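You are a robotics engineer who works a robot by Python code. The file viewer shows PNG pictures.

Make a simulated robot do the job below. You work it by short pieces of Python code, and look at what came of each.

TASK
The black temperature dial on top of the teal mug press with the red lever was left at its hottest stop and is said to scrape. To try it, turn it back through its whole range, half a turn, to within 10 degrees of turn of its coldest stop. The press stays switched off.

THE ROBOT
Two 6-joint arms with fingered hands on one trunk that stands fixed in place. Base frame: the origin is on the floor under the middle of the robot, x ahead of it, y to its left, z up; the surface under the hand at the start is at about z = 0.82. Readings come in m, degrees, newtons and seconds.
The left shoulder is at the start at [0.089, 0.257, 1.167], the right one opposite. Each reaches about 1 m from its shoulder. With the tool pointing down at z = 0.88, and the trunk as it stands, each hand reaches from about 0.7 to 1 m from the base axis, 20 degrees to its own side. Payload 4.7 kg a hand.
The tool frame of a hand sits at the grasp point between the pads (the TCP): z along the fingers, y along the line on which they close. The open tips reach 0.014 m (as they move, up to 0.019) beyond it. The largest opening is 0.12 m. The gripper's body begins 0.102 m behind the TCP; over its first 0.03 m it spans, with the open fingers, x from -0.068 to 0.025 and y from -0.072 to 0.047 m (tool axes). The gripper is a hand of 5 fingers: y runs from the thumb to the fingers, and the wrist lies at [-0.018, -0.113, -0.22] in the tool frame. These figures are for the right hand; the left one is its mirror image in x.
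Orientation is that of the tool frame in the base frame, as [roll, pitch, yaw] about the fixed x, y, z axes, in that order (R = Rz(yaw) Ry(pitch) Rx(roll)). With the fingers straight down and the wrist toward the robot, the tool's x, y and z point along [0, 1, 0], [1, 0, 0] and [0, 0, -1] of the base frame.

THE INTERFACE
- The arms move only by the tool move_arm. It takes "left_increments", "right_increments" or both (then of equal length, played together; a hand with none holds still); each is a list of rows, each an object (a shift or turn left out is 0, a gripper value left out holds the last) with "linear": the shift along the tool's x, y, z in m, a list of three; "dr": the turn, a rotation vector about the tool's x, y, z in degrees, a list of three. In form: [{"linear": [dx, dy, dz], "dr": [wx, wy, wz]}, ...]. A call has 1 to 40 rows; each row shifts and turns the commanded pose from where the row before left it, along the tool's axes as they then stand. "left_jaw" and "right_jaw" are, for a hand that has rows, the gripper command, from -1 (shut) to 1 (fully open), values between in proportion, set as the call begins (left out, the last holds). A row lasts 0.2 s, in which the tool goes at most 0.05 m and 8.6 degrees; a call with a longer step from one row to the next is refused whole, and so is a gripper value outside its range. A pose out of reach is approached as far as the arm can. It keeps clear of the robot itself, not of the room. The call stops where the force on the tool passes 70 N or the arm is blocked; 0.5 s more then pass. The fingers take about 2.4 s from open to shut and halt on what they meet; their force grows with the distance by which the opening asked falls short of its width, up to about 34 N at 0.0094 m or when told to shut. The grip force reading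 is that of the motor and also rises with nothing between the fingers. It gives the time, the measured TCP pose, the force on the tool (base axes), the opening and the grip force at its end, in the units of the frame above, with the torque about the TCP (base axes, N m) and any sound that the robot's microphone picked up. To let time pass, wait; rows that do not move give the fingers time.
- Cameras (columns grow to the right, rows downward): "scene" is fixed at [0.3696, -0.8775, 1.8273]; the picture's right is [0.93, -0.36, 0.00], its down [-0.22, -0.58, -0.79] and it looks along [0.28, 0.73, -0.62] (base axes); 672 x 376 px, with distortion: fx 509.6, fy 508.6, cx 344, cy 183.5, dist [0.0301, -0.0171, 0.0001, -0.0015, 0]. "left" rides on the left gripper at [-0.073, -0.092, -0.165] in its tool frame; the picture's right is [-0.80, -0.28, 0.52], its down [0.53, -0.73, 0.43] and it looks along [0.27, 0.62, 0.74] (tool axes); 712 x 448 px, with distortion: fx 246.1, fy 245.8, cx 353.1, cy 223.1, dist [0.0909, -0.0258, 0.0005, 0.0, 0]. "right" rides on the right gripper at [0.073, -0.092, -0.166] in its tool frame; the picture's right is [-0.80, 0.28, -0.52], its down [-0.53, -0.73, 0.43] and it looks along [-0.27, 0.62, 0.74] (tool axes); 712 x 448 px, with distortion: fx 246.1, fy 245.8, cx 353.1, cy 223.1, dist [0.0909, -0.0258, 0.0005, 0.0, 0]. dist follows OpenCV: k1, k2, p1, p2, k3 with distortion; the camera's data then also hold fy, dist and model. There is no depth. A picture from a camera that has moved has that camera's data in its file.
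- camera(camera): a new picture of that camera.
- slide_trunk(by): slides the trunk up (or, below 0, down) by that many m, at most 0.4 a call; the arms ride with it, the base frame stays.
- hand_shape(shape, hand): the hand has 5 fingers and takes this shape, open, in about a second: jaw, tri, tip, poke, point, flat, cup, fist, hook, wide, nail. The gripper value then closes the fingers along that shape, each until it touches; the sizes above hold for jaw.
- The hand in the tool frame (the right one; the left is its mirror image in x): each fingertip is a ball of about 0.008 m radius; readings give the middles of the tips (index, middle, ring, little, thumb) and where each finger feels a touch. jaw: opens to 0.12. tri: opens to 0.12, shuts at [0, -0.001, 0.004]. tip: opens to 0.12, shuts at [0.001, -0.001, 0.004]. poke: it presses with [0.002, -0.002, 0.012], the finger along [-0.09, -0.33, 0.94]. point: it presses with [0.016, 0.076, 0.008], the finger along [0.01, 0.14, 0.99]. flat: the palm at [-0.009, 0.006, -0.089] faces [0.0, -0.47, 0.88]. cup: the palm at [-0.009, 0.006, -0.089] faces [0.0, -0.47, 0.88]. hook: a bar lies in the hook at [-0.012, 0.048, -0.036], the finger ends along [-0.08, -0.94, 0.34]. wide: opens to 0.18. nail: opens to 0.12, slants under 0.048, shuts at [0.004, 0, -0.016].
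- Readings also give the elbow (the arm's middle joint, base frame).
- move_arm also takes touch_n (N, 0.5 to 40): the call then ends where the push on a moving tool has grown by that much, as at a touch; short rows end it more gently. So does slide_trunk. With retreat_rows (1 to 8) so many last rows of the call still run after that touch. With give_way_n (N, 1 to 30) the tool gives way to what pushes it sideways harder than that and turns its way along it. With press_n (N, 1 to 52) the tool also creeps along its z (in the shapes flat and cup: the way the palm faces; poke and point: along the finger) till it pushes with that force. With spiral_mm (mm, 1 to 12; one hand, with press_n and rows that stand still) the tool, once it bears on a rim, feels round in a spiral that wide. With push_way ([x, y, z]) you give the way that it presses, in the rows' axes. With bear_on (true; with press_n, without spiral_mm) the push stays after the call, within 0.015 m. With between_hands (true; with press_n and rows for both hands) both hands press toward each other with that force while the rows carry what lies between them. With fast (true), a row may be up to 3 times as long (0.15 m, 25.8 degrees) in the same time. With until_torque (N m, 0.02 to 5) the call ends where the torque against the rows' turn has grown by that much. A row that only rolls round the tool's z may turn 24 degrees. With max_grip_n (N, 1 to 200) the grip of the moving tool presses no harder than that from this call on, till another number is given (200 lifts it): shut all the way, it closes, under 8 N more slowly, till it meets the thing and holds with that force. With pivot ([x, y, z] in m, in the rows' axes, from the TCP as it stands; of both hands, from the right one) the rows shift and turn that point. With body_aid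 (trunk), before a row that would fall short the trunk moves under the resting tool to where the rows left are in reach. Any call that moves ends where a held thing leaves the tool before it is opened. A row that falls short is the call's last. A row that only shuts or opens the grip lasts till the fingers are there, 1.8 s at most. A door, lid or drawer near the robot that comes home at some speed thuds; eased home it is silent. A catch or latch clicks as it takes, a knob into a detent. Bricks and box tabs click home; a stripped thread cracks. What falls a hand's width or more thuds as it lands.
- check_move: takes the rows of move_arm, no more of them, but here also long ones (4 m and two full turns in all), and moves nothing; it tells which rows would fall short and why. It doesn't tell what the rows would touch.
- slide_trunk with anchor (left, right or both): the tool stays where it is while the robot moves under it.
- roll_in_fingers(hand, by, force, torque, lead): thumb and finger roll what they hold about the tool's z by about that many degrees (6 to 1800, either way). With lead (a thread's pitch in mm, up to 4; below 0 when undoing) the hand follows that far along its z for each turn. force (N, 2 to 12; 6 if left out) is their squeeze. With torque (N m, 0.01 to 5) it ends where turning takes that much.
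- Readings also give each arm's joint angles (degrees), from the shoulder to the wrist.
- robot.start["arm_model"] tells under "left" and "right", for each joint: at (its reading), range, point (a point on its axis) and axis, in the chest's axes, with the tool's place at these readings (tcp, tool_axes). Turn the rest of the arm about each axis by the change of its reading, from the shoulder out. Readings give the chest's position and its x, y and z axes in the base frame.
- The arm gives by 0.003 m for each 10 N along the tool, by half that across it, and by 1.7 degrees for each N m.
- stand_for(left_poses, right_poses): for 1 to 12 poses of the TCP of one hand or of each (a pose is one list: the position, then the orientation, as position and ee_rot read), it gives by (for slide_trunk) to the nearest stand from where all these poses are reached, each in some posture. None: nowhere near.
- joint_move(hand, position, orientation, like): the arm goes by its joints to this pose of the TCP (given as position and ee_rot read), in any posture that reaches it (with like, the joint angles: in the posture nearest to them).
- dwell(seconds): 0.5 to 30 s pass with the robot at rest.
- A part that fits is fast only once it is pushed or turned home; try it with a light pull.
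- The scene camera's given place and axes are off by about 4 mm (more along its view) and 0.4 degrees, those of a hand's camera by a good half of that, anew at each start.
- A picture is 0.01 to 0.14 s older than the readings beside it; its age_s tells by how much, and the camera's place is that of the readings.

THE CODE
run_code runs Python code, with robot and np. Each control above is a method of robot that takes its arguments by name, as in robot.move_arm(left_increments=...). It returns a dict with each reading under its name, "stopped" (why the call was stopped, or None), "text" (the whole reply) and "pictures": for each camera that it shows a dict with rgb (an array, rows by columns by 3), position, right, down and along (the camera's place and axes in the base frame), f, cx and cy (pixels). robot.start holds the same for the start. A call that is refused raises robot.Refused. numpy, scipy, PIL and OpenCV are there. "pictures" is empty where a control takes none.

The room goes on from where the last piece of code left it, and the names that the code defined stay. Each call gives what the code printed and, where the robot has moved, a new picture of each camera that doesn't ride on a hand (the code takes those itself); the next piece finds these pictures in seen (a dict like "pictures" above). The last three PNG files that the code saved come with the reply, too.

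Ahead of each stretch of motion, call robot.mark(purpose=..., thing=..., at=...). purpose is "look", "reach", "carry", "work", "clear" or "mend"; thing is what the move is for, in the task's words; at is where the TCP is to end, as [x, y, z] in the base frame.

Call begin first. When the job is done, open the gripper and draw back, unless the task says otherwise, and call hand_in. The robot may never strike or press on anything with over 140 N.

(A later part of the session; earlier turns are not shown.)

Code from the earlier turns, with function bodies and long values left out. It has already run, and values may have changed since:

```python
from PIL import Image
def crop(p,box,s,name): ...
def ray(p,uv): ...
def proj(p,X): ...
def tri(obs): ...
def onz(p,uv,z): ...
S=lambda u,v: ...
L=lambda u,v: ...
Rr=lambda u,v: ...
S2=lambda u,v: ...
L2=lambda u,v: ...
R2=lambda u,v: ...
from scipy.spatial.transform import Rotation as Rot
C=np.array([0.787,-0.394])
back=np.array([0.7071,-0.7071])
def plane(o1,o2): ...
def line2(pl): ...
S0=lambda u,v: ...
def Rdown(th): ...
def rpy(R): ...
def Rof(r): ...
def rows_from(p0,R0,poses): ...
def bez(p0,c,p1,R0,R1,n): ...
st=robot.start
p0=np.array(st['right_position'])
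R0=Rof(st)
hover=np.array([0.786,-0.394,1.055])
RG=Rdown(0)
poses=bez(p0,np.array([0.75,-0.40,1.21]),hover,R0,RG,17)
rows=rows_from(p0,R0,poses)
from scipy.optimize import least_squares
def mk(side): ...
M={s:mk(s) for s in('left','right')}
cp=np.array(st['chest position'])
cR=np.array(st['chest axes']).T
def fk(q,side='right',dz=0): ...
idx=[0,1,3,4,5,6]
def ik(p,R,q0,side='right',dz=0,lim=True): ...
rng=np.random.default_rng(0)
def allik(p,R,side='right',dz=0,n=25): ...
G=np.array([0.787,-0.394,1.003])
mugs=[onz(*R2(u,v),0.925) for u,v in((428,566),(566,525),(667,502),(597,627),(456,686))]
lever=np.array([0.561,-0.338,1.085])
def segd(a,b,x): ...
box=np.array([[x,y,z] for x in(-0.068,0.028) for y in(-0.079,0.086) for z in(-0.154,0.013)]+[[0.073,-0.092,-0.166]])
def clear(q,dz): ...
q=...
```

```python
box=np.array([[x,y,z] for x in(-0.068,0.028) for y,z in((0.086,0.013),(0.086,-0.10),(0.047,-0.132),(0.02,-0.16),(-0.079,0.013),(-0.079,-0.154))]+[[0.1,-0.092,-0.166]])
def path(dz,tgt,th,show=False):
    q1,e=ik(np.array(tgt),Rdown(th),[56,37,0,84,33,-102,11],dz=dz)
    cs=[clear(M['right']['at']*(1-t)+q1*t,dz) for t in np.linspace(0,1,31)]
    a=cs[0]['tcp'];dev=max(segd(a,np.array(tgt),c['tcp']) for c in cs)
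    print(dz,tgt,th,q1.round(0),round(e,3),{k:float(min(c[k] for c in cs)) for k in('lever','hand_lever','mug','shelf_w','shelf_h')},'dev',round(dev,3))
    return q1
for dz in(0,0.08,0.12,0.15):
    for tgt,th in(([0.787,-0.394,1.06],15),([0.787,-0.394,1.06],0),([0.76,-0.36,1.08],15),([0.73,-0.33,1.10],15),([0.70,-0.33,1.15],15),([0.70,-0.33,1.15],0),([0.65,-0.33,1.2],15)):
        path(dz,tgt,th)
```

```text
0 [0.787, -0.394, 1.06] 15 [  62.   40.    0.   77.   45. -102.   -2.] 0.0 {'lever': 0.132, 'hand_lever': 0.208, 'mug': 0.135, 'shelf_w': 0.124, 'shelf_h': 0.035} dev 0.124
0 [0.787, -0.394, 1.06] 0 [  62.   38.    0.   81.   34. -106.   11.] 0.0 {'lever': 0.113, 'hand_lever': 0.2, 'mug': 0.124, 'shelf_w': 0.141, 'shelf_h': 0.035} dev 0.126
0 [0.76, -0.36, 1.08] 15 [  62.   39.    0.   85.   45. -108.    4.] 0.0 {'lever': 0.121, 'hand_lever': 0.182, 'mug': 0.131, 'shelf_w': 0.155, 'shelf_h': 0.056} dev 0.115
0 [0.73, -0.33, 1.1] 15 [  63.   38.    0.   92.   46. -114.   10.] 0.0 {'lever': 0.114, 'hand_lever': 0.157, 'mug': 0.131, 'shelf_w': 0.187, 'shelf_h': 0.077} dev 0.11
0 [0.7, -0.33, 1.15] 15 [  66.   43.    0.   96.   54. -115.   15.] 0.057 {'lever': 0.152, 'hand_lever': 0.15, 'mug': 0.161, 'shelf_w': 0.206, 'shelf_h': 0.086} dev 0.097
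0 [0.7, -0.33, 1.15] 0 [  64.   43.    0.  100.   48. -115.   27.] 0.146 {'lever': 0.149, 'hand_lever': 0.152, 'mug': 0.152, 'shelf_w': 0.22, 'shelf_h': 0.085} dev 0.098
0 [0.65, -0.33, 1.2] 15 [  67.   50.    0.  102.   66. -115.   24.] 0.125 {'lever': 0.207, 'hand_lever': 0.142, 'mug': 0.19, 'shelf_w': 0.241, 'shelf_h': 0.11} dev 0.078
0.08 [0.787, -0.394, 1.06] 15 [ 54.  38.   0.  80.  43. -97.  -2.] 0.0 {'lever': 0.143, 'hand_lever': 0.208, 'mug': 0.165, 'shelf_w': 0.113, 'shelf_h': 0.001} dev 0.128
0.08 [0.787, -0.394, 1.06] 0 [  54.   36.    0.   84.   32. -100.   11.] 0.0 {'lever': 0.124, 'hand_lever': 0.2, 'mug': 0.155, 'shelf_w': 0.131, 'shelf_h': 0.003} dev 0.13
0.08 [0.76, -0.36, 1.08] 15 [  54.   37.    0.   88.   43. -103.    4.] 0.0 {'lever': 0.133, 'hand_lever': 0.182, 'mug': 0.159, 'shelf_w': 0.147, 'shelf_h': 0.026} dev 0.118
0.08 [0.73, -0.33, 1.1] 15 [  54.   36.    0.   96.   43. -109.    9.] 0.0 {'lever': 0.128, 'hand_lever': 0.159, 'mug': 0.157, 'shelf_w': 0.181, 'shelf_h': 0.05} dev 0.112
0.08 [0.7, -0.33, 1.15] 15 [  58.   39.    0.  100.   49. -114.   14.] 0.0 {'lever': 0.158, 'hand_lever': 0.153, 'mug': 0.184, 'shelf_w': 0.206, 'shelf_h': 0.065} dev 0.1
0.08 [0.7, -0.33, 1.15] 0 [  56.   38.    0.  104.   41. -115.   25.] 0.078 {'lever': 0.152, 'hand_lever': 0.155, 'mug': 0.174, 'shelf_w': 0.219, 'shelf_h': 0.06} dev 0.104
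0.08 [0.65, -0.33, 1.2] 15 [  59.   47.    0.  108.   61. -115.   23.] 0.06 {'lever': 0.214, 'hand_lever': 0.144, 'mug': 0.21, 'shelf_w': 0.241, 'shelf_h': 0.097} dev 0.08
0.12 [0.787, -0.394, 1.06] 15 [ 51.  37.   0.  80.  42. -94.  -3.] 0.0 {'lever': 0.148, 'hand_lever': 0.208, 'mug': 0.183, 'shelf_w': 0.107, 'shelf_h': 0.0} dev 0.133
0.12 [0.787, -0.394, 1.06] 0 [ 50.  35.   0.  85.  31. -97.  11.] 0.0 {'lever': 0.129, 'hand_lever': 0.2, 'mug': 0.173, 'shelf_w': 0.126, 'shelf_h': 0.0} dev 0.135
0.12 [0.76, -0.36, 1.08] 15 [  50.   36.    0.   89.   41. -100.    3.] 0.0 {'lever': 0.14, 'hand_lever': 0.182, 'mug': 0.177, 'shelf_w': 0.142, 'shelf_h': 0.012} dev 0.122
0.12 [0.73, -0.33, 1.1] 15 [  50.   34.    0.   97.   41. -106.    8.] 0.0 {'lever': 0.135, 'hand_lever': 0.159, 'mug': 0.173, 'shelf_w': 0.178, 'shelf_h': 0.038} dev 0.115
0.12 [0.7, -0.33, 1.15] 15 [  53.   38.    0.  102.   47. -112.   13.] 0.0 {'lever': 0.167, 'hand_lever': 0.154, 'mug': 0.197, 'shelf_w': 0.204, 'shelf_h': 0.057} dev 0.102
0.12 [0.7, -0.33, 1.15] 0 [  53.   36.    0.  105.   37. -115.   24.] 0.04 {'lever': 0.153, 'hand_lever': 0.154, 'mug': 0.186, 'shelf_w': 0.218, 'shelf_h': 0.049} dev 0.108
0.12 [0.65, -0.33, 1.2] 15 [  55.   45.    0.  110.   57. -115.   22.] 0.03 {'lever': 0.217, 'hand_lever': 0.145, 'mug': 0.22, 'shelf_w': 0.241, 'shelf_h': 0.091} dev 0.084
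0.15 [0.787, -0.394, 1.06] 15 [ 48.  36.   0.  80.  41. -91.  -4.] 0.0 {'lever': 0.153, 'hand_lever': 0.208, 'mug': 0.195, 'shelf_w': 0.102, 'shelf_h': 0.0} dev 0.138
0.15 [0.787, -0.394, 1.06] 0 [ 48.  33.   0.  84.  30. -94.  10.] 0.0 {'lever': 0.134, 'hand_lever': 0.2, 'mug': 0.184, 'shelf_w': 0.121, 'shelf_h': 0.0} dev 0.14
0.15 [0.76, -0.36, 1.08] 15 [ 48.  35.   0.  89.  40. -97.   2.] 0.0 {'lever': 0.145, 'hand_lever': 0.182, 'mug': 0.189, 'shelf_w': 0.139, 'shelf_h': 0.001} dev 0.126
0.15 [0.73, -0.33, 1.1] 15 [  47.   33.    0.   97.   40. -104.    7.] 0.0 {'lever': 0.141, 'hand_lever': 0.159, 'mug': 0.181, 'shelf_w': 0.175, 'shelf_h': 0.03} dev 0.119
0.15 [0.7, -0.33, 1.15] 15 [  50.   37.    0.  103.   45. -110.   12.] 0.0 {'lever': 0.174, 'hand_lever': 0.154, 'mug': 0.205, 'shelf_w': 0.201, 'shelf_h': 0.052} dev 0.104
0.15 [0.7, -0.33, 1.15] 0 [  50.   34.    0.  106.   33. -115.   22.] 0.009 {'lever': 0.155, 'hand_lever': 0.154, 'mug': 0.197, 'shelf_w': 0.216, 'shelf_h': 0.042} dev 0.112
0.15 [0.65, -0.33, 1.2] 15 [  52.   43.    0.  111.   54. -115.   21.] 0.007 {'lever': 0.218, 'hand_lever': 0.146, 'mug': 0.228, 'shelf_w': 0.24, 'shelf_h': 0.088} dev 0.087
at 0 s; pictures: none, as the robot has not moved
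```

```python
for tgt,th in(([0.745,-0.335,1.09],20),([0.735,-0.335,1.11],25),([0.74,-0.34,1.11],20),([0.73,-0.33,1.11],30),([0.745,-0.34,1.10],25)):
    q1=path(0,tgt,th)
    q2,e=ik(np.array(tgt),Rdown(th),q1,dz=0.12);print('   raised',q2.round(0),clear(q2,0.12))
q3,e=ik(G,Rdown(15),q2,dz=0.12);print(q3.round(0),clear(q3,0.12))
```

```text
0 [0.745, -0.335, 1.09] 20 [  63.   38.    0.   88.   48. -110.    4.] 0.0 {'lever': 0.115, 'hand_lever': 0.169, 'mug': 0.131, 'shelf_w': 0.168, 'shelf_h': 0.069} dev 0.113
   raised [  51.   35.    0.   92.   44. -102.    1.] {'tcp': array([ 0.745, -0.335,  1.09 ]), 'el': array([ 0.42, -0.46,  1.08]), 'lever': np.float64(0.135), 'hand_lever': np.float64(0.17), 'mug': np.float64(0.175), 'shelf_w': np.float64(0.199), 'shelf_h': np.float64(0.168)}
0 [0.735, -0.335, 1.11] 25 [  65.   40.    0.   87.   53. -111.    1.] 0.0 {'lever': 0.129, 'hand_lever': 0.166, 'mug': 0.146, 'shelf_w': 0.166, 'shelf_h': 0.071} dev 0.108
   raised [  52.   37.    0.   92.   49. -104.   -1.] {'tcp': array([ 0.735, -0.335,  1.11 ]), 'el': array([ 0.42, -0.47,  1.09]), 'lever': np.float64(0.151), 'hand_lever': np.float64(0.17), 'mug': np.float64(0.186), 'shelf_w': np.float64(0.189), 'shelf_h': np.float64(0.154)}
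0 [0.74, -0.34, 1.11] 20 [  65.   40.    0.   87.   50. -112.    4.] 0.0 {'lever': 0.126, 'hand_lever': 0.172, 'mug': 0.145, 'shelf_w': 0.168, 'shelf_h': 0.066} dev 0.11
   raised [  52.   36.    0.   93.   46. -104.    3.] {'tcp': array([ 0.74, -0.34,  1.11]), 'el': array([ 0.43, -0.46,  1.09]), 'lever': np.float64(0.149), 'hand_lever': np.float64(0.174), 'mug': np.float64(0.185), 'shelf_w': np.float64(0.191), 'shelf_h': np.float64(0.151)}
0 [0.73, -0.33, 1.11] 30 [  65.   40.    0.   87.   56. -111.   -2.] 0.0 {'lever': 0.131, 'hand_lever': 0.161, 'mug': 0.147, 'shelf_w': 0.164, 'shelf_h': 0.077} dev 0.107
   raised [  52.   37.    0.   92.   53. -103.   -5.] {'tcp': array([ 0.73, -0.33,  1.11]), 'el': array([ 0.42, -0.47,  1.09]), 'lever': np.float64(0.153), 'hand_lever': np.float64(0.166), 'mug': np.float64(0.187), 'shelf_w': np.float64(0.186), 'shelf_h': np.float64(0.158)}
0 [0.745, -0.34, 1.1] 25 [  64.   40.    0.   85.   52. -110.   -1.] 0.0 {'lever': 0.126, 'hand_lever': 0.174, 'mug': 0.142, 'shelf_w': 0.157, 'shelf_h': 0.066} dev 0.112
   raised [  52.   36.    0.   90.   49. -102.   -3.] {'tcp': array([ 0.745, -0.34 ,  1.1  ]), 'el': array([ 0.42, -0.46,  1.09]), 'lever': np.float64(0.148), 'hand_lever': np.float64(0.176), 'mug': np.float64(0.184), 'shelf_w': np.float64(0.183), 'shelf_h': np.float64(0.157)}
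[ 46.  35.   0.  80.  40. -89.  -5.] {'tcp': array([ 0.787, -0.394,  1.003]), 'el': array([ 0.4 , -0.46,  1.05]), 'lever': np.float64(0.128), 'hand_lever': np.float64(0.19), 'mug': np.float64(0.156), 'shelf_w': np.float64(0.211), 'shelf_h': np.float64(0.237)}
at 0 s; pictures: none, as the robot has not moved
```

```python
W=np.array([0.73,-0.33,1.11]);TH=25
q1=path(0,W.tolist(),TH)
robot.mark(purpose='reach',thing='black temperature dial',at=W.tolist())
r=robot.hand_shape(shape='tip',hand='right');print(r['right_fingertips'])
r=robot.joint_move(hand='right',position=W.tolist(),orientation=rpy(Rdown(TH)).tolist(),like=q1.tolist())
print(r['text'])
P1={c:robot.camera(camera=c)['pictures'][c] for c in('right','left')}
Image.fromarray(P1['right']['rgb']).resize((1424,896),Image.BICUBIC).save('right.png')
```

```text
0 [0.73, -0.33, 1.11] 25 [  65.   40.    0.   88.   53. -112.    2.] 0.0 {'lever': 0.127, 'hand_lever': 0.161, 'mug': 0.144, 'shelf_w': 0.172, 'shelf_h': 0.076} dev 0.108
[[-0.0001, 0.064, 0.0049], [-0.0108, -0.0038, -0.0512], [-0.0302, -0.008, -0.0644], [-0.0427, -0.0105, -0.0671], [0.0002, -0.0698, 0.0022]]
Traceback (most recent call last):
  File "code10", line 6, in <module>
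    r=robot.joint_move(hand='right',position=W.tolist(),orientation=rpy(Rdown(TH)).tolist(),like=q1.tolist())
Refused: it found no way there; nothing moved
at 1 s; pictures: scene
```

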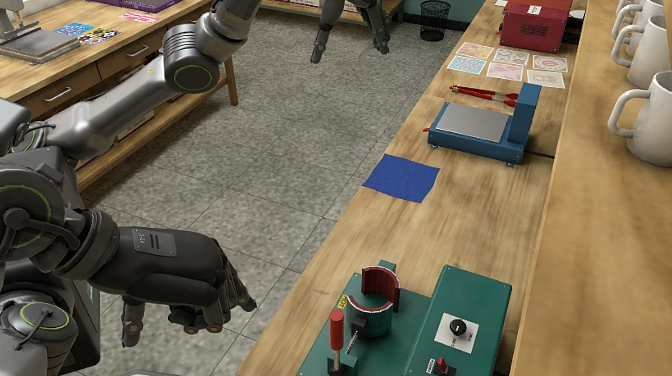

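```python
for tgt,th in(([0.73,-0.33,1.11],25),([0.745,-0.34,1.10],25),([0.76,-0.36,1.10],25),([0.74,-0.36,1.12],35),([0.787,-0.394,1.06],15),([0.787,-0.394,1.003],15),([0.66,-0.42,1.22],30),([0.6,-0.45,1.27],30)):
    q=path(0,tgt,th)
    print('   ',robot.stand_for(right_poses=[[*tgt,*rpy(Rdown(th))]])['text'])
    print('   ',robot.check_move(right_increments=rows_from(p0,R0,[(np.array(tgt),Rdown(th))]))['text'].split('\n')[0])
```

```text
0 [0.73, -0.33, 1.11] 25 [  65.   40.    0.   88.   53. -112.    2.] 0.0 {'lever': 0.127, 'hand_lever': 0.161, 'mug': 0.144, 'shelf_w': 0.172, 'shelf_h': 0.076} dev 0.108
    by: 0.0
    right hand would fall short: row 1 (row 1: joint 2 at its end (1 is at the shoulder); short by 0.273 m and 15.0 degrees; another posture of the arm reaches the last pose; with body_aid the robot looks for a place from which the rows are in reach)
0 [0.745, -0.34, 1.1] 25 [  64.   40.    0.   85.   52. -110.   -1.] 0.0 {'lever': 0.126, 'hand_lever': 0.174, 'mug': 0.142, 'shelf_w': 0.157, 'shelf_h': 0.066} dev 0.112
    by: 0.0
    right hand would fall short: row 1 (row 1: joint 2 at its end (1 is at the shoulder); short by 0.282 m and 15.0 degrees; another posture of the arm reaches the last pose; with body_aid the robot looks for a place from which the rows are in reach)
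0 [0.76, -0.36, 1.1] 25 [  65.   41.    0.   80.   52. -107.   -4.] 0.0 {'lever': 0.135, 'hand_lever': 0.192, 'mug': 0.151, 'shelf_w': 0.137, 'shelf_h': 0.05} dev 0.115
    by: 0.1
    right hand would fall short: row 1 (row 1: joint 2 at its end (1 is at the shoulder); short by 0.286 m and 15.0 degrees; another posture of the arm reaches the last pose; with body_aid the robot looks for a place from which the rows are in reach)
0 [0.74, -0.36, 1.12] 35 [  67.   43.    0.   79.   60. -109.  -11.] 0.0 {'lever': 0.154, 'hand_lever': 0.18, 'mug': 0.167, 'shelf_w': 0.133, 'shelf_h': 0.059} dev 0.108
    by: 0.1
    right hand would fall short: row 1 (row 1: joint 2 at its end (1 is at the shoulder); short by 0.258 m and 20.0 degrees; another posture of the arm reaches the last pose; with body_aid the robot looks for a place from which the rows are in reach)
0 [0.787, -0.394, 1.06] 15 [  62.   40.    0.   77.   45. -102.   -2.] 0.0 {'lever': 0.132, 'hand_lever': 0.208, 'mug': 0.135, 'shelf_w': 0.124, 'shelf_h': 0.035} dev 0.124
    by: 0.1
    right hand would fall short: row 1 (row 1: joint 2 at its end (1 is at the shoulder); short by 0.302 m and 8.0 degrees; another posture of the arm reaches the last pose; with body_aid the robot looks for a place from which the rows are in reach)
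0 [0.787, -0.394, 1.003] 15 [ 57.  39.   0.  79.  44. -99.  -2.] 0.0 {'lever': 0.122, 'hand_lever': 0.19, 'mug': 0.108, 'shelf_w': 0.134, 'shelf_h': 0.048} dev 0.126
    by: 0.0
    right hand would fall short: row 1 (row 1: joint 2 at its end (1 is at the shoulder); short by 0.311 m and 9.0 degrees; another posture of the arm reaches the last pose; with body_aid the robot looks for a place from which the rows are in reach)
0 [0.66, -0.42, 1.22] 30 [  71.   56.    0.   85.   73. -115.   -1.] 0.019 {'lever': 0.257, 'hand_lever': 0.186, 'mug': 0.227, 'shelf_w': 0.159, 'shelf_h': 0.067} dev 0.074
    by: 0.1
    right hand would fall short: row 1 (row 1: joint 2 at its end (1 is at the shoulder); short by 0.146 m and 13.0 degrees; the last pose is in reach with the trunk moved by 0.05 m; with body_aid the robot looks for a place from which the rows are in reach)
0 [0.6, -0.45, 1.27] 30 [  71.   66.    0.   88.   84. -115.    3.] 0.054 {'lever': 0.328, 'hand_lever': 0.217, 'mug': 0.268, 'shelf_w': 0.182, 'shelf_h': 0.083} dev 0.053
    by: 0.1
    right hand would fall short: row 1 (row 1: joint 2, 4 at its end (1 is at the shoulder); short by 0.074 m and 8.0 degrees; the last pose is in reach with the trunk moved by 0.05 m; with body_aid the robot looks for a place from which the rows are in reach)
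at 1 s; pictures: scene
```

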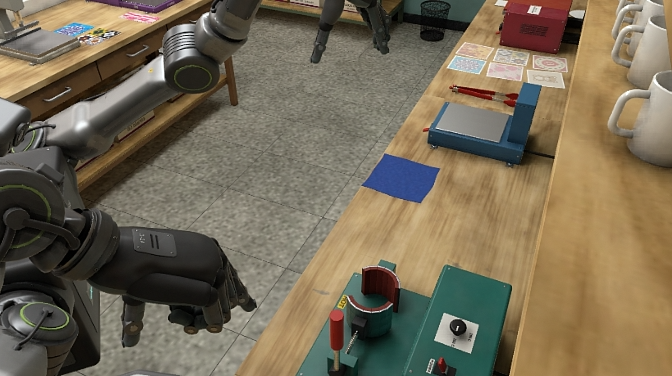

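```python
def Rtilt(th,a): return Rdown(th)@Rot.from_rotvec([-np.radians(a),0,0]).as_matrix()
print(Rtilt(0,20)[:,2])
def path2(dz,tgt,R,lab=''):
    q1,e=ik(np.array(tgt),R,[56,37,0,84,33,-102,11],dz=dz)
    cs=[clear(M['right']['at']*(1-t)+q1*t,dz) for t in np.linspace(0,1,31)]
    a=cs[0]['tcp'];dev=max(segd(a,np.array(tgt),c['tcp']) for c in cs)
    print(dz,tgt,lab,q1.round(0),round(e,3),{k:float(min(c[k] for c in cs)) for k in('lever','hand_lever','mug','shelf_w','shelf_h')},'dev',round(dev,3),cs[-1]['el'])
    return q1
for dz in(0,0.1):
  for tgt in([0.73,-0.33,1.17],[0.70,-0.33,1.22],[0.68,-0.36,1.25],[0.65,-0.36,1.3]):
    for th,a in((25,10),(25,20),(15,20)):
        path2(dz,tgt,Rtilt(th,a),(th,a))
```

```text
[ 0.342  0.    -0.94 ]
0 [0.73, -0.33, 1.17] (25, 10) [  66.   44.    0.   92.   58. -105.    6.] 0.0 {'lever': 0.164, 'hand_lever': 0.181, 'mug': 0.172, 'shelf_w': 0.188, 'shelf_h': 0.073} dev 0.093 [ 0.45 -0.49  1.09]
0 [0.73, -0.33, 1.17] (25, 20) [ 60.  48.   0.  99.  61. -93.   9.] 0.0 {'lever': 0.184, 'hand_lever': 0.176, 'mug': 0.142, 'shelf_w': 0.205, 'shelf_h': 0.087} dev 0.078 [ 0.42 -0.52  1.06]
0 [0.73, -0.33, 1.17] (15, 20) [ 61.  46.   0. 103.  51. -99.  17.] 0.0 {'lever': 0.167, 'hand_lever': 0.176, 'mug': 0.142, 'shelf_w': 0.227, 'shelf_h': 0.085} dev 0.083 [ 0.43 -0.5   1.06]
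0 [0.7, -0.33, 1.22] (25, 10) [  71.   47.    0.   93.   62. -110.   10.] 0.0 {'lever': 0.188, 'hand_lever': 0.19, 'mug': 0.208, 'shelf_w': 0.209, 'shelf_h': 0.08} dev 0.086 [ 0.45 -0.49  1.12]
0 [0.7, -0.33, 1.22] (25, 20) [ 65.  51.   0. 100.  65. -97.  13.] 0.0 {'lever': 0.214, 'hand_lever': 0.187, 'mug': 0.179, 'shelf_w': 0.224, 'shelf_h': 0.094} dev 0.072 [ 0.42 -0.53  1.1 ]
0 [0.7, -0.33, 1.22] (15, 20) [  66.   49.    0.  105.   55. -103.   21.] 0.0 {'lever': 0.197, 'hand_lever': 0.186, 'mug': 0.179, 'shelf_w': 0.248, 'shelf_h': 0.091} dev 0.078 [ 0.43 -0.51  1.1 ]
0 [0.68, -0.36, 1.25] (25, 10) [  73.   52.    0.   92.   67. -110.    9.] 0.0 {'lever': 0.227, 'hand_lever': 0.205, 'mug': 0.23, 'shelf_w': 0.207, 'shelf_h': 0.077} dev 0.077 [ 0.44 -0.52  1.15]
0 [0.68, -0.36, 1.25] (25, 20) [ 66.  57.   0.  99.  71. -97.  13.] 0.0 {'lever': 0.258, 'hand_lever': 0.203, 'mug': 0.206, 'shelf_w': 0.22, 'shelf_h': 0.091} dev 0.062 [ 0.4  -0.55  1.13]
0 [0.68, -0.36, 1.25] (15, 20) [  67.   55.    0.  103.   61. -103.   21.] 0.0 {'lever': 0.243, 'hand_lever': 0.203, 'mug': 0.203, 'shelf_w': 0.247, 'shelf_h': 0.088} dev 0.067 [ 0.41 -0.54  1.13]
0 [0.65, -0.36, 1.3] (25, 10) [  78.   54.    0.   91.   70. -115.   12.] 0.0 {'lever': 0.244, 'hand_lever': 0.234, 'mug': 0.268, 'shelf_w': 0.227, 'shelf_h': 0.093} dev 0.075 [ 0.43 -0.52  1.19]
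0 [0.65, -0.36, 1.3] (25, 20) [  72.   59.    0.   98.   74. -102.   15.] 0.0 {'lever': 0.28, 'hand_lever': 0.232, 'mug': 0.246, 'shelf_w': 0.241, 'shelf_h': 0.109} dev 0.059 [ 0.4  -0.56  1.17]
0 [0.65, -0.36, 1.3] (15, 20) [  73.   57.    0.  103.   65. -107.   23.] 0.0 {'lever': 0.265, 'hand_lever': 0.232, 'mug': 0.245, 'shelf_w': 0.267, 'shelf_h': 0.105} dev 0.065 [ 0.41 -0.54  1.17]
0.1 [0.73, -0.33, 1.17] (25, 10) [ 54.  42.   0.  98.  56. -99.   5.] 0.0 {'lever': 0.187, 'hand_lever': 0.188, 'mug': 0.192, 'shelf_w': 0.186, 'shelf_h': 0.058} dev 0.092 [ 0.42 -0.5   1.11]
0.1 [0.73, -0.33, 1.17] (25, 20) [ 48.  46.   0. 104.  57. -86.   7.] 0.0 {'lever': 0.203, 'hand_lever': 0.182, 'mug': 0.167, 'shelf_w': 0.199, 'shelf_h': 0.071} dev 0.08 [ 0.39 -0.53  1.09]
0.1 [0.73, -0.33, 1.17] (15, 20) [ 49.  43.   0. 109.  46. -92.  16.] 0.0 {'lever': 0.185, 'hand_lever': 0.179, 'mug': 0.16, 'shelf_w': 0.221, 'shelf_h': 0.067} dev 0.084 [ 0.4  -0.51  1.08]
0.1 [0.7, -0.33, 1.22] (25, 10) [  58.   46.    0.  101.   61. -103.   10.] 0.0 {'lever': 0.218, 'hand_lever': 0.194, 'mug': 0.223, 'shelf_w': 0.209, 'shelf_h': 0.076} dev 0.081 [ 0.42 -0.51  1.14]
0.1 [0.7, -0.33, 1.22] (25, 20) [ 52.  50.   0. 108.  62. -90.  13.] 0.0 {'lever': 0.24, 'hand_lever': 0.193, 'mug': 0.202, 'shelf_w': 0.223, 'shelf_h': 0.089} dev 0.07 [ 0.39 -0.54  1.12]
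0.1 [0.7, -0.33, 1.22] (15, 20) [ 53.  47.   0. 112.  52. -96.  21.] 0.0 {'lever': 0.222, 'hand_lever': 0.193, 'mug': 0.194, 'shelf_w': 0.246, 'shelf_h': 0.085} dev 0.076 [ 0.4  -0.53  1.12]
0.1 [0.68, -0.36, 1.25] (25, 10) [  59.   52.    0.  101.   67. -103.   11.] 0.0 {'lever': 0.265, 'hand_lever': 0.205, 'mug': 0.248, 'shelf_w': 0.208, 'shelf_h': 0.079} dev 0.069 [ 0.41 -0.54  1.17]
0.1 [0.68, -0.36, 1.25] (25, 20) [ 52.  57.   0. 107.  69. -88.  14.] 0.0 {'lever': 0.291, 'hand_lever': 0.205, 'mug': 0.24, 'shelf_w': 0.22, 'shelf_h': 0.091} dev 0.058 [ 0.37 -0.58  1.16]
0.1 [0.68, -0.36, 1.25] (15, 20) [ 53.  55.   0. 112.  59. -95.  23.] 0.0 {'lever': 0.275, 'hand_lever': 0.205, 'mug': 0.231, 'shelf_w': 0.247, 'shelf_h': 0.087} dev 0.063 [ 0.38 -0.56  1.15]
0.1 [0.65, -0.36, 1.3] (25, 10) [  64.   56.    0.  102.   72. -106.   15.] 0.0 {'lever': 0.293, 'hand_lever': 0.234, 'mug': 0.288, 'shelf_w': 0.23, 'shelf_h': 0.1} dev 0.063 [ 0.4  -0.55  1.21]
0.1 [0.65, -0.36, 1.3] (25, 20) [ 57.  62.   0. 109.  74. -91.  18.] 0.0 {'lever': 0.328, 'hand_lever': 0.234, 'mug': 0.282, 'shelf_w': 0.241, 'shelf_h': 0.112} dev 0.051 [ 0.36 -0.59  1.2 ]
0.1 [0.65, -0.36, 1.3] (15, 20) [ 59.  59.   0. 113.  65. -98.  27.] 0.0 {'lever': 0.312, 'hand_lever': 0.234, 'mug': 0.275, 'shelf_w': 0.269, 'shelf_h': 0.108} dev 0.057 [ 0.38 -0.58  1.2 ]
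at 1 s; pictures: none, as the robot has not moved
```

```python
W=np.array([0.70,-0.33,1.22]);RW=Rtilt(25,20)
q1=path2(0,W.tolist(),RW)
robot.mark(purpose='reach',thing='black temperature dial',at=W.tolist())
r=robot.joint_move(hand='right',position=W.tolist(),orientation=rpy(RW).tolist(),like=q1.tolist())
print(r['text'])
P1={c:robot.camera(camera=c)['pictures'][c] for c in('right','left')}
Image.fromarray(P1['right']['rgb']).resize((1424,896),Image.BICUBIC).save('right.png')
```

```text
0 [0.7, -0.33, 1.22]  [ 65.  51.   0. 100.  65. -97.  13.] 0.0 {'lever': 0.214, 'hand_lever': 0.187, 'mug': 0.179, 'shelf_w': 0.224, 'shelf_h': 0.094} dev 0.072 [ 0.42 -0.53  1.1 ]
Traceback (most recent call last):
  File "code13", line 5, in <module>
    r=robot.joint_move(hand='right',position=W.tolist(),orientation=rpy(RW).tolist(),like=q1.tolist())
Refused: it found no way there; nothing moved
at 1 s; pictures: scene
```

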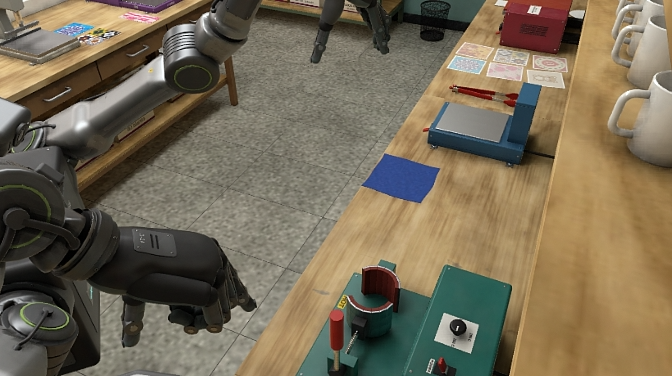

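```python
qs=M['right']['at'].copy()
off=p0-fk(qs)[0]
def detJ(q):
    p,R,_=fk(q);Jm=[]
    for i in idx:
        qq=q.copy();qq[i]+=0.01;a,B,_=fk(qq)
        Jm.append(np.r_[a-p,Rot.from_matrix(B@R.T).as_rotvec()]/np.radians(0.01))
    return np.linalg.det(np.array(Jm))
for t in np.linspace(0,1,11):
    q=qs*(1-t)+q1*t;print(round(t,1),q.round(0),round(detJ(q),4),fk(q)[0],fk(q)[2][3])
hover=np.array([0.787,-0.394,1.06])
for n in(10,16,24):
  for push in(0,0.01,0.03):
    ps=[]
    for t in np.linspace(0,1,n+1)[1:]:
        q=qs*(1-t)+q1*t;p,R,_=fk(q)
        ps.append((p+off*(1-t)+push*np.sin(np.pi*t)**2*np.array([0,-0.95,0.3]),R))
    ps.append((hover,Rdown(15)))
    print(n,push,robot.check_move(right_increments=rows_from(p0,R0,ps))['text'].split('\n')[0])
```

```text
0.0 [ 53. 123.   0. 110. 122. -94.  32.] 0.0103 [ 0.338 -0.463  1.34 ] [ 0.016 -0.629  1.355]
0.1 [ 54. 116.   0. 109. 117. -94.  30.] 0.0046 [ 0.374 -0.475  1.331] [ 0.056 -0.649  1.328]
0.2 [ 55. 109.   0. 108. 111. -94.  28.] -0.0014 [ 0.412 -0.482  1.32 ] [ 0.099 -0.662  1.301]
0.3 [ 57. 101.   0. 107. 105. -95.  26.] -0.0076 [ 0.451 -0.484  1.309] [ 0.143 -0.669  1.272]
0.4 [ 58.  94.   0. 106.  99. -95.  24.] -0.014 [ 0.49  -0.479  1.296] [ 0.187 -0.668  1.245]
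0.5 [ 59.  87.   0. 105.  94. -96.  22.] -0.0204 [ 0.53  -0.469  1.284] [ 0.232 -0.661  1.217]
0.6 [ 60.  80.   0. 104.  88. -96.  21.] -0.0267 [ 0.568 -0.453  1.271] [ 0.275 -0.646  1.191]
0.7 [ 61.  73.   0. 103.  82. -96.  19.] -0.0328 [ 0.605 -0.431  1.258] [ 0.317 -0.626  1.166]
0.8 [ 62.  66.   0. 102.  77. -97.  17.] -0.0386 [ 0.64  -0.403  1.245] [ 0.356 -0.599  1.142]
0.9 [ 64.  59.   0. 101.  71. -97.  15.] -0.044 [ 0.672 -0.369  1.232] [ 0.392 -0.566  1.121]
1.0 [ 65.  51.   0. 100.  65. -97.  13.] -0.0489 [ 0.7  -0.33  1.22] [ 0.424 -0.528  1.101]
10 0 every row is in reach
10 0.01 every row is in reach
10 0.03 every row is in reach
16 0 every row is in reach
16 0.01 every row is in reach
16 0.03 right hand would fall short: row 3 (row 3: the arm can't take that pose from this posture; short by 0.009 m and 1.0 degrees; another posture of the arm reaches the last pose; with body_aid the robot looks for a place from which the rows are in reach)
24 0 every row is in reach
24 0.01 every row is in reach
24 0.03 every row is in reach
at 1 s; pictures: scene
```

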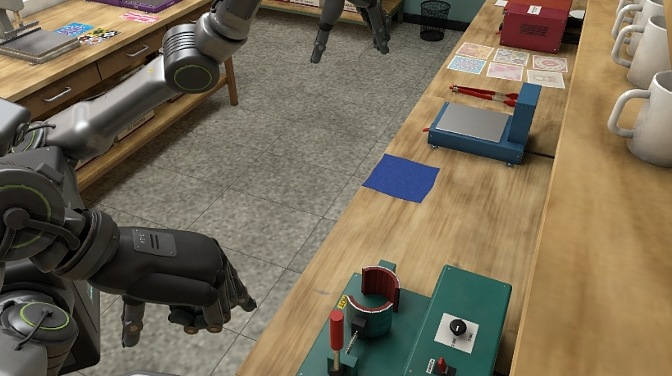

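```python
robot.mark(purpose='reach',thing='black temperature dial',at=(p0+[0,0,0.12]).tolist())
r=robot.slide_trunk(by=0.12)
print(r['text'])
P1={c:robot.camera(camera=c)['pictures'][c] for c in('right','left')}
Image.fromarray(P1['right']['rgb']).resize((1424,896),Image.BICUBIC).save('right.png')
Image.fromarray(P1['left']['rgb']).resize((1424,896),Image.BICUBIC).save('left.png')
```

```text
time: 3.0
left_position: [0.7092, -0.0252, 1.5455]
left_ee_rot: [-179.9, -0.1, 90.1]
left_force: [-0.7, -0.6, 0.1]
left_torque: [0.0, -0.01, 0.0]
left_grip_width: 0.1194
left_gripper_force: 0.1
left_shape: jaw
left_fingertips: [[-0.0067, 0.068, 0.004], [0.0133, 0.0687, 0.0054], [0.0327, 0.0697, 0.0002], [0.0513, 0.0671, -0.0219], [-0.0001, -0.0691, 0.0031]]
left_joint angles: [123.0, 8.7, 0.0, 31.8, 13.9, -113.8, 25.0]
left_elbow: [0.4248, 0.1201, 1.5166]
right_position: [0.3418, -0.4666, 1.4554]
right_ee_rot: [-179.9, -0.1, 90.0]
right_force: [0.2, 0.0, 0.6]
right_torque: [0.01, -0.01, -0.01]
right_grip_width: 0.1127
right_gripper_force: 0.0
right_shape: tip
right_fingertips: [[0.0004, 0.065, 0.0034], [-0.0105, -0.0032, -0.0558], [-0.0304, -0.0088, -0.0667], [-0.0433, -0.0093, -0.0738], [0.0002, -0.0698, 0.0022]]
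right_joint angles: [53.3, 122.7, 0.0, 110.6, 122.5, -93.8, 32.0]
right_elbow: [0.0162, -0.6285, 1.4751]
trunk travel left (down, up): [-0.731, 0.209]
chest position: [0.0032, -0.0017, 1.2525]
chest axes: [[1.0, 0.0, -0.0032], [0.0, 1.0, 0.0026], [0.0032, -0.0026, 1.0]]
at 3 s; pictures: scene, right.png, left.png
```

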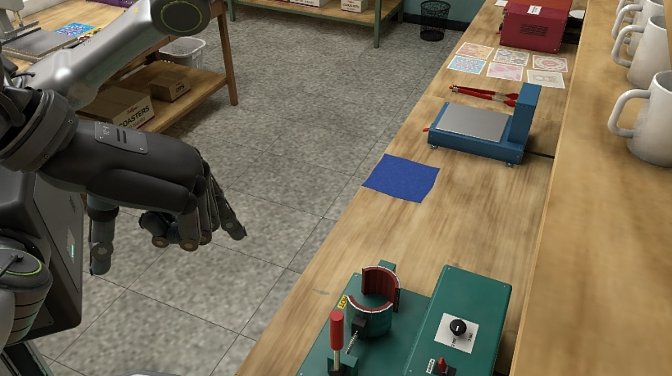

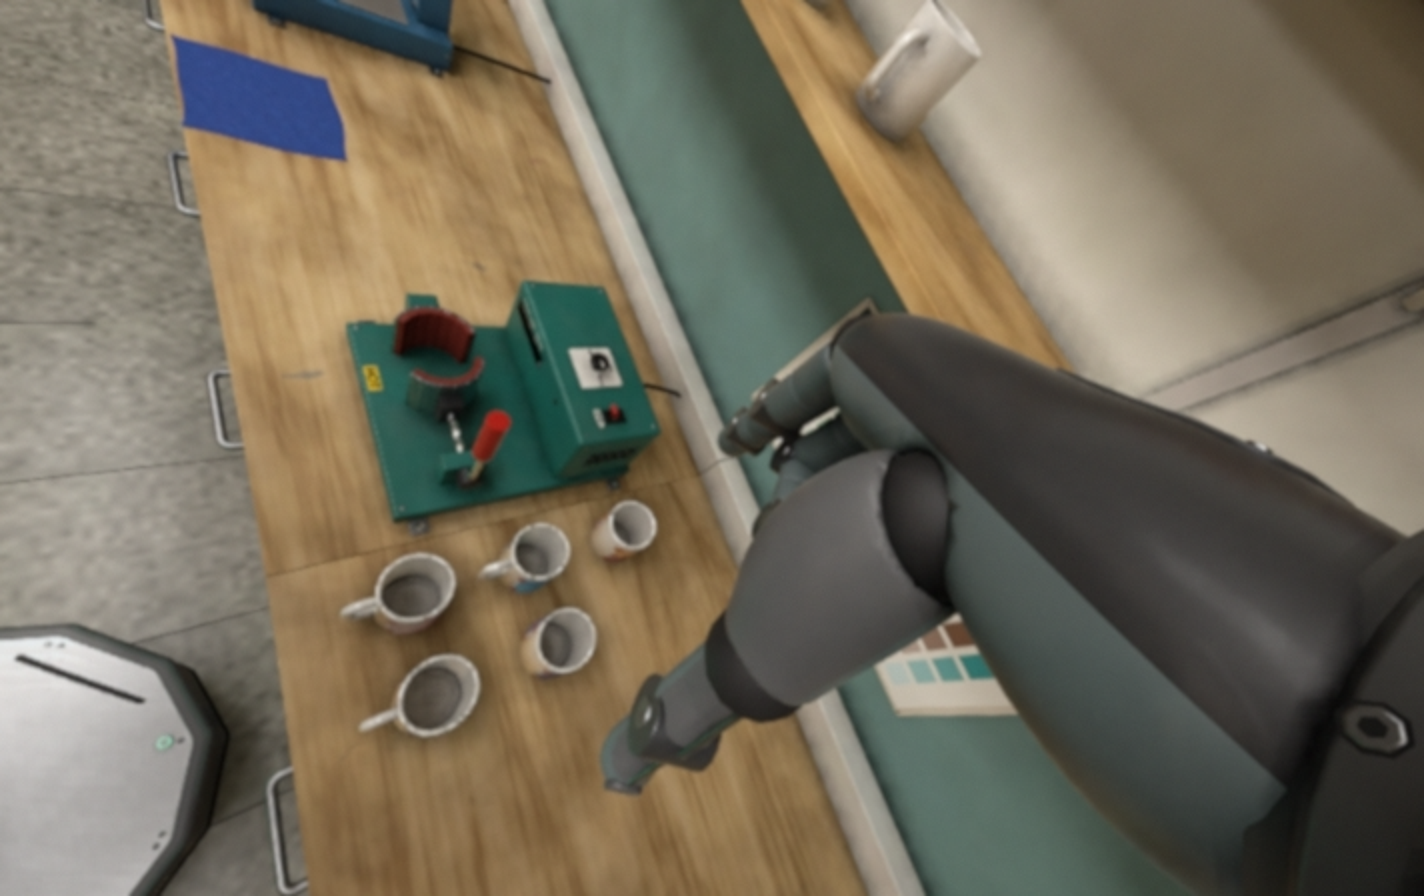

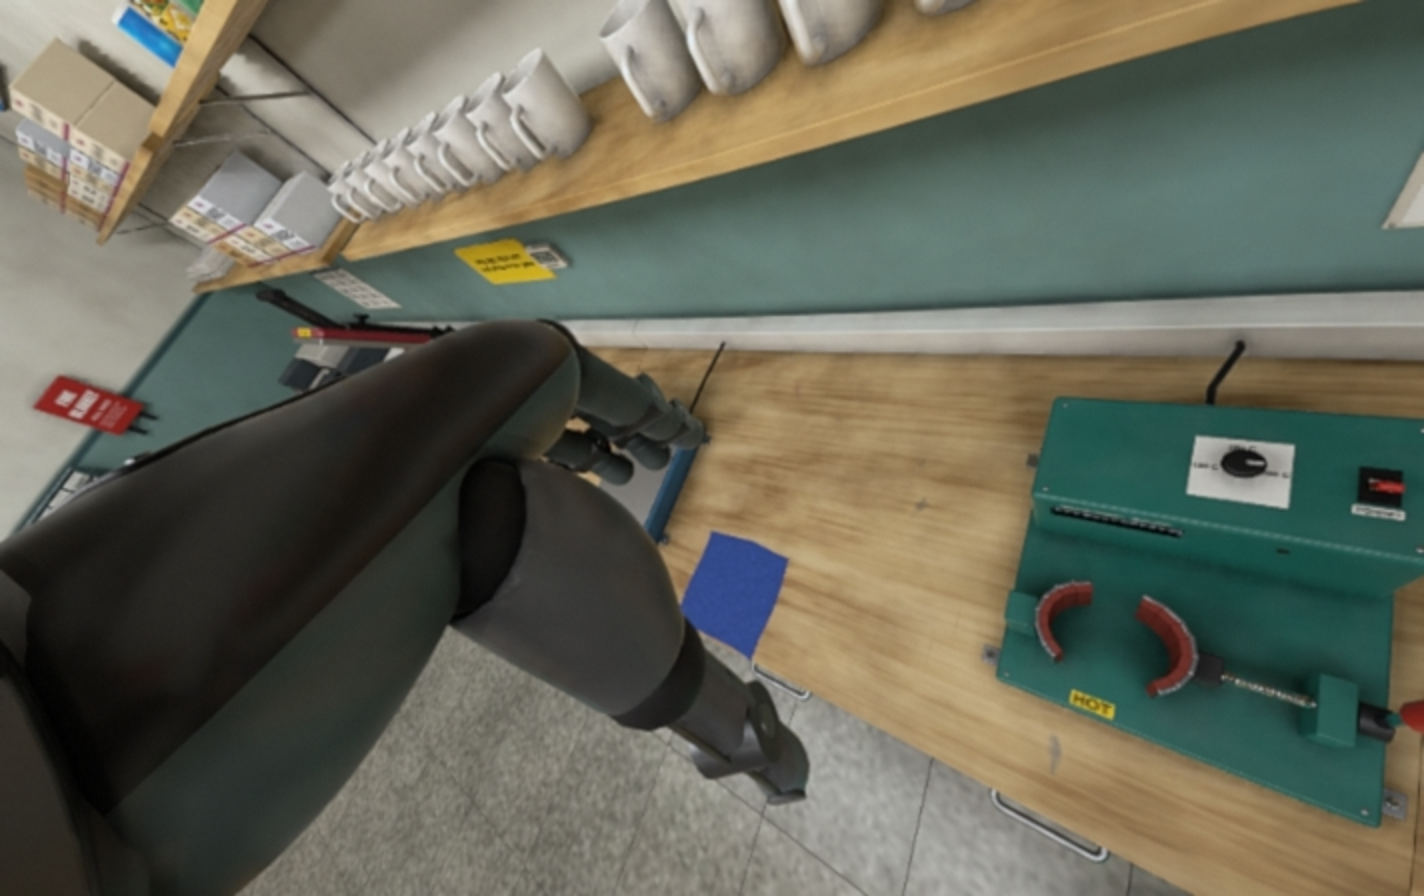

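```python
L3=lambda u,v:(P1['left'],(u/2-.5,v/2-.5));R3=lambda u,v:(P1['right'],(u/2-.5,v/2-.5))
sc=plane(S0(588,0),S0(510,372))
print('shelf top edge',line2([sc,plane(L3(1200,15),L3(400,232))]),'bottom',line2([sc,plane(L3(1360,2),L3(370,257))]))
print('shelf bottom edge from hand cams',line2([plane(R3(740,0),R3(907,312)),plane(R2(910,0),R2(1190,410)),plane(L3(1360,2),L3(370,257)),plane(L2(760,0),L2(290,221))]))
for a,b in(((428,556),(420,584)),((566,525),(540,551)),((667,502),(633,525)),((597,627),(565,638)),((456,686),(438,695))):
    print(tri([R2(*a),R3(*b)]))
print('lever',tri([R2(525,364),R3(498,420),S2(283,425)]))
DZ=0.1185
cur=r;pc=np.array(cur['right_position']);Rc=Rof(cur)
for tgt,th,a in(([0.70,-0.33,1.22],25,20),([0.68,-0.36,1.25],25,20),([0.65,-0.36,1.3],25,20),([0.6,-0.40,1.35],20,15)):
    path2(DZ,tgt,Rtilt(th,a),(th,a))
```

```text
shelf top edge [0.074 1.44 ] bottom [0.076 1.425]
shelf bottom edge from hand cams [0.069 1.43 ]
(array([ 0.395, -0.366,  0.973]), [0.0021, 0.0021])
(array([ 0.507, -0.468,  0.924]), [0.0005, 0.0005])
(array([ 0.618, -0.579,  0.91 ]), [0.0011, 0.0011])
(array([ 0.423, -0.559,  0.909]), [0.0016, 0.0016])
(array([ 0.309, -0.447,  0.979]), [0.0005, 0.0005])
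lever (array([ 0.561, -0.337,  1.081]), [0.0015, 0.0008, 0.0014])
0.1185 [0.7, -0.33, 1.22] (25, 20) [ 50.  50.   0. 109.  61. -89.  12.] 0.0 {'lever': 0.244, 'hand_lever': 0.194, 'mug': 0.207, 'shelf_w': 0.222, 'shelf_h': 0.088} dev 0.071 [ 0.38 -0.54  1.13]
0.1185 [0.68, -0.36, 1.25] (25, 20) [ 50.  57.   0. 108.  68. -87.  13.] 0.0 {'lever': 0.296, 'hand_lever': 0.205, 'mug': 0.247, 'shelf_w': 0.22, 'shelf_h': 0.09} dev 0.057 [ 0.36 -0.58  1.16]
0.1185 [0.65, -0.36, 1.3] (25, 20) [ 54.  62.   0. 110.  73. -90.  18.] 0.0 {'lever': 0.335, 'hand_lever': 0.234, 'mug': 0.29, 'shelf_w': 0.241, 'shelf_h': 0.112} dev 0.051 [ 0.36 -0.59  1.21]
0.1185 [0.6, -0.4, 1.35] (20, 15) [ 60.  70.   0. 109.  81. -97.  23.] 0.0 {'lever': 0.403, 'hand_lever': 0.275, 'mug': 0.359, 'shelf_w': 0.257, 'shelf_h': 0.111} dev 0.039 [ 0.33 -0.62  1.27]
at 3 s; pictures: none, as the robot has not moved
```

```python
mugs5=[([0.395,-0.366,0.985],0.05),([0.507,-0.468,0.93],0.043),([0.618,-0.579,0.92],0.043),([0.423,-0.559,0.92],0.043),([0.309,-0.447,0.985],0.05)]
mugs=[np.array(c)+rr*np.array([np.cos(a),np.sin(a),0]) for c,rr in mugs5 for a in np.linspace(0,2*np.pi,12,endpoint=False)]
MG=np.array(mugs)
def segD(a,b,X):
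    t=np.clip((X-a)@(b-a)/((b-a)@(b-a)),0,1);return np.linalg.norm(a+t[:,None]*(b-a)-X,axis=1).min()
def clear(q,dz):
    p,R,J=fk(q,dz=dz);H=box@R.T+p
    sh,el,f0,wr=J[1],J[3],J[4],J[5]
    ax=(wr-f0)/np.linalg.norm(wr-f0);e2=f0+ax*((el-f0)@ax)
    LV=np.array([lever-[0,0,h] for h in(0,.05,.1)])
    dl=min(segD(el,wr,LV),segD(e2,wr,LV))
    dm=min(segD(el,wr,MG),segD(e2,wr,MG),segD(sh,el,MG))
    def shelf(X):
        s=(X[:2]-C)@back
        return np.hypot(max(0,0.07-s),max(0,1.41-X[2]))
    return dict(tcp=p.round(3),el=el.round(2),e2=e2.round(2),lever=round(float(dl),3),hand_lever=round(float(segd(p,wr,lever)),3),mug=round(float(dm),3),shelf_w=round(float(shelf(wr)),3),shelf_h=round(float(min(map(shelf,H))),3))
for dz in(0.1185,0.2,0.25,0.3):
    for th in(0,15,30,45):
        q,e=ik(G,Rdown(th),[46,35,0,80,40,-89,-5],dz=dz);print(dz,th,q.round(0),round(e,3),clear(q,dz))
```

```text
0.1185 0 [ 46.  32.   0.  84.  29. -92.   9.] 0.0 {'tcp': array([ 0.787, -0.394,  1.003]), 'el': array([ 0.4 , -0.45,  1.04]), 'e2': array([ 0.42, -0.47,  1.02]), 'lever': 0.107, 'hand_lever': 0.177, 'mug': 0.066, 'shelf_w': 0.232, 'shelf_h': 0.247}
0.1185 15 [ 46.  35.   0.  80.  40. -89.  -5.] 0.0 {'tcp': array([ 0.787, -0.394,  1.003]), 'el': array([ 0.4 , -0.46,  1.05]), 'e2': array([ 0.42, -0.48,  1.03]), 'lever': 0.128, 'hand_lever': 0.19, 'mug': 0.083, 'shelf_w': 0.217, 'shelf_h': 0.247}
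0.1185 30 [ 48.  37.   0.  74.  50. -89. -21.] 0.0 {'tcp': array([ 0.787, -0.394,  1.003]), 'el': array([ 0.41, -0.47,  1.07]), 'e2': array([ 0.42, -0.49,  1.05]), 'lever': 0.143, 'hand_lever': 0.205, 'mug': 0.097, 'shelf_w': 0.204, 'shelf_h': 0.247}
0.1185 45 [ 51.  37.   0.  65.  59. -91. -38.] 0.0 {'tcp': array([ 0.787, -0.394,  1.003]), 'el': array([ 0.42, -0.47,  1.09]), 'e2': array([ 0.43, -0.49,  1.06]), 'lever': 0.151, 'hand_lever': 0.219, 'mug': 0.113, 'shelf_w': 0.194, 'shelf_h': 0.247}
0.2 0 [ 40.  29.   0.  81.  26. -84.   7.] 0.0 {'tcp': array([ 0.787, -0.394,  1.003]), 'el': array([ 0.38, -0.44,  1.08]), 'e2': array([ 0.4 , -0.45,  1.06]), 'lever': 0.112, 'hand_lever': 0.177, 'mug': 0.081, 'shelf_w': 0.232, 'shelf_h': 0.247}
0.2 15 [ 41.  32.   0.  77.  38. -81.  -8.] 0.0 {'tcp': array([ 0.787, -0.394,  1.003]), 'el': array([ 0.38, -0.45,  1.09]), 'e2': array([ 0.4 , -0.47,  1.07]), 'lever': 0.134, 'hand_lever': 0.19, 'mug': 0.095, 'shelf_w': 0.217, 'shelf_h': 0.247}
0.2 30 [ 43.  33.   0.  70.  48. -82. -25.] 0.0 {'tcp': array([ 0.787, -0.394,  1.003]), 'el': array([ 0.39, -0.46,  1.11]), 'e2': array([ 0.4 , -0.48,  1.09]), 'lever': 0.15, 'hand_lever': 0.205, 'mug': 0.113, 'shelf_w': 0.204, 'shelf_h': 0.247}
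0.2 45 [ 47.  34.   0.  62.  57. -84. -43.] 0.0 {'tcp': array([ 0.787, -0.394,  1.003]), 'el': array([ 0.41, -0.46,  1.13]), 'e2': array([ 0.42, -0.48,  1.11]), 'lever': 0.159, 'hand_lever': 0.219, 'mug': 0.137, 'shelf_w': 0.194, 'shelf_h': 0.247}
0.25 0 [ 38.  27.   0.  78.  24. -78.   5.] 0.0 {'tcp': array([ 0.787, -0.394,  1.003]), 'el': array([ 0.37, -0.43,  1.11]), 'e2': array([ 0.38, -0.44,  1.09]), 'lever': 0.118, 'hand_lever': 0.177, 'mug': 0.103, 'shelf_w': 0.232, 'shelf_h': 0.247}
0.25 15 [ 39.  30.   0.  74.  36. -76. -11.] 0.0 {'tcp': array([ 0.787, -0.394,  1.003]), 'el': array([ 0.37, -0.44,  1.12]), 'e2': array([ 0.38, -0.46,  1.1 ]), 'lever': 0.138, 'hand_lever': 0.19, 'mug': 0.116, 'shelf_w': 0.217, 'shelf_h': 0.247}
0.25 30 [ 41.  31.   0.  67.  47. -77. -29.] 0.0 {'tcp': array([ 0.787, -0.394,  1.003]), 'el': array([ 0.38, -0.45,  1.14]), 'e2': array([ 0.39, -0.47,  1.12]), 'lever': 0.154, 'hand_lever': 0.205, 'mug': 0.136, 'shelf_w': 0.204, 'shelf_h': 0.247}
0.25 45 [ 45.  32.   0.  58.  56. -80. -47.] 0.0 {'tcp': array([ 0.787, -0.394,  1.003]), 'el': array([ 0.4 , -0.45,  1.17]), 'e2': array([ 0.41, -0.47,  1.14]), 'lever': 0.165, 'hand_lever': 0.219, 'mug': 0.161, 'shelf_w': 0.194, 'shelf_h': 0.247}
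0.3 0 [ 36.  25.   0.  73.  23. -72.   4.] 0.0 {'tcp': array([ 0.787, -0.394,  1.003]), 'el': array([ 0.36, -0.42,  1.15]), 'e2': array([ 0.37, -0.43,  1.12]), 'lever': 0.125, 'hand_lever': 0.177, 'mug': 0.133, 'shelf_w': 0.232, 'shelf_h': 0.247}
0.3 15 [ 37.  28.   0.  69.  35. -70. -14.] 0.0 {'tcp': array([ 0.787, -0.394,  1.003]), 'el': array([ 0.36, -0.43,  1.16]), 'e2': array([ 0.37, -0.45,  1.13]), 'lever': 0.144, 'hand_lever': 0.19, 'mug': 0.146, 'shelf_w': 0.217, 'shelf_h': 0.247}
0.3 30 [ 39.  29.   0.  62.  47. -72. -33.] 0.0 {'tcp': array([ 0.787, -0.394,  1.003]), 'el': array([ 0.37, -0.44,  1.18]), 'e2': array([ 0.38, -0.46,  1.15]), 'lever': 0.161, 'hand_lever': 0.205, 'mug': 0.166, 'shelf_w': 0.204, 'shelf_h': 0.247}
0.3 45 [ 44.  30.   0.  52.  56. -75. -52.] 0.0 {'tcp': array([ 0.787, -0.394,  1.003]), 'el': array([ 0.4 , -0.44,  1.2 ]), 'e2': array([ 0.4 , -0.45,  1.17]), 'lever': 0.173, 'hand_lever': 0.219, 'mug': 0.193, 'shelf_w': 0.194, 'shelf_h': 0.247}
at 3 s; pictures: none, as the robot has not moved
```

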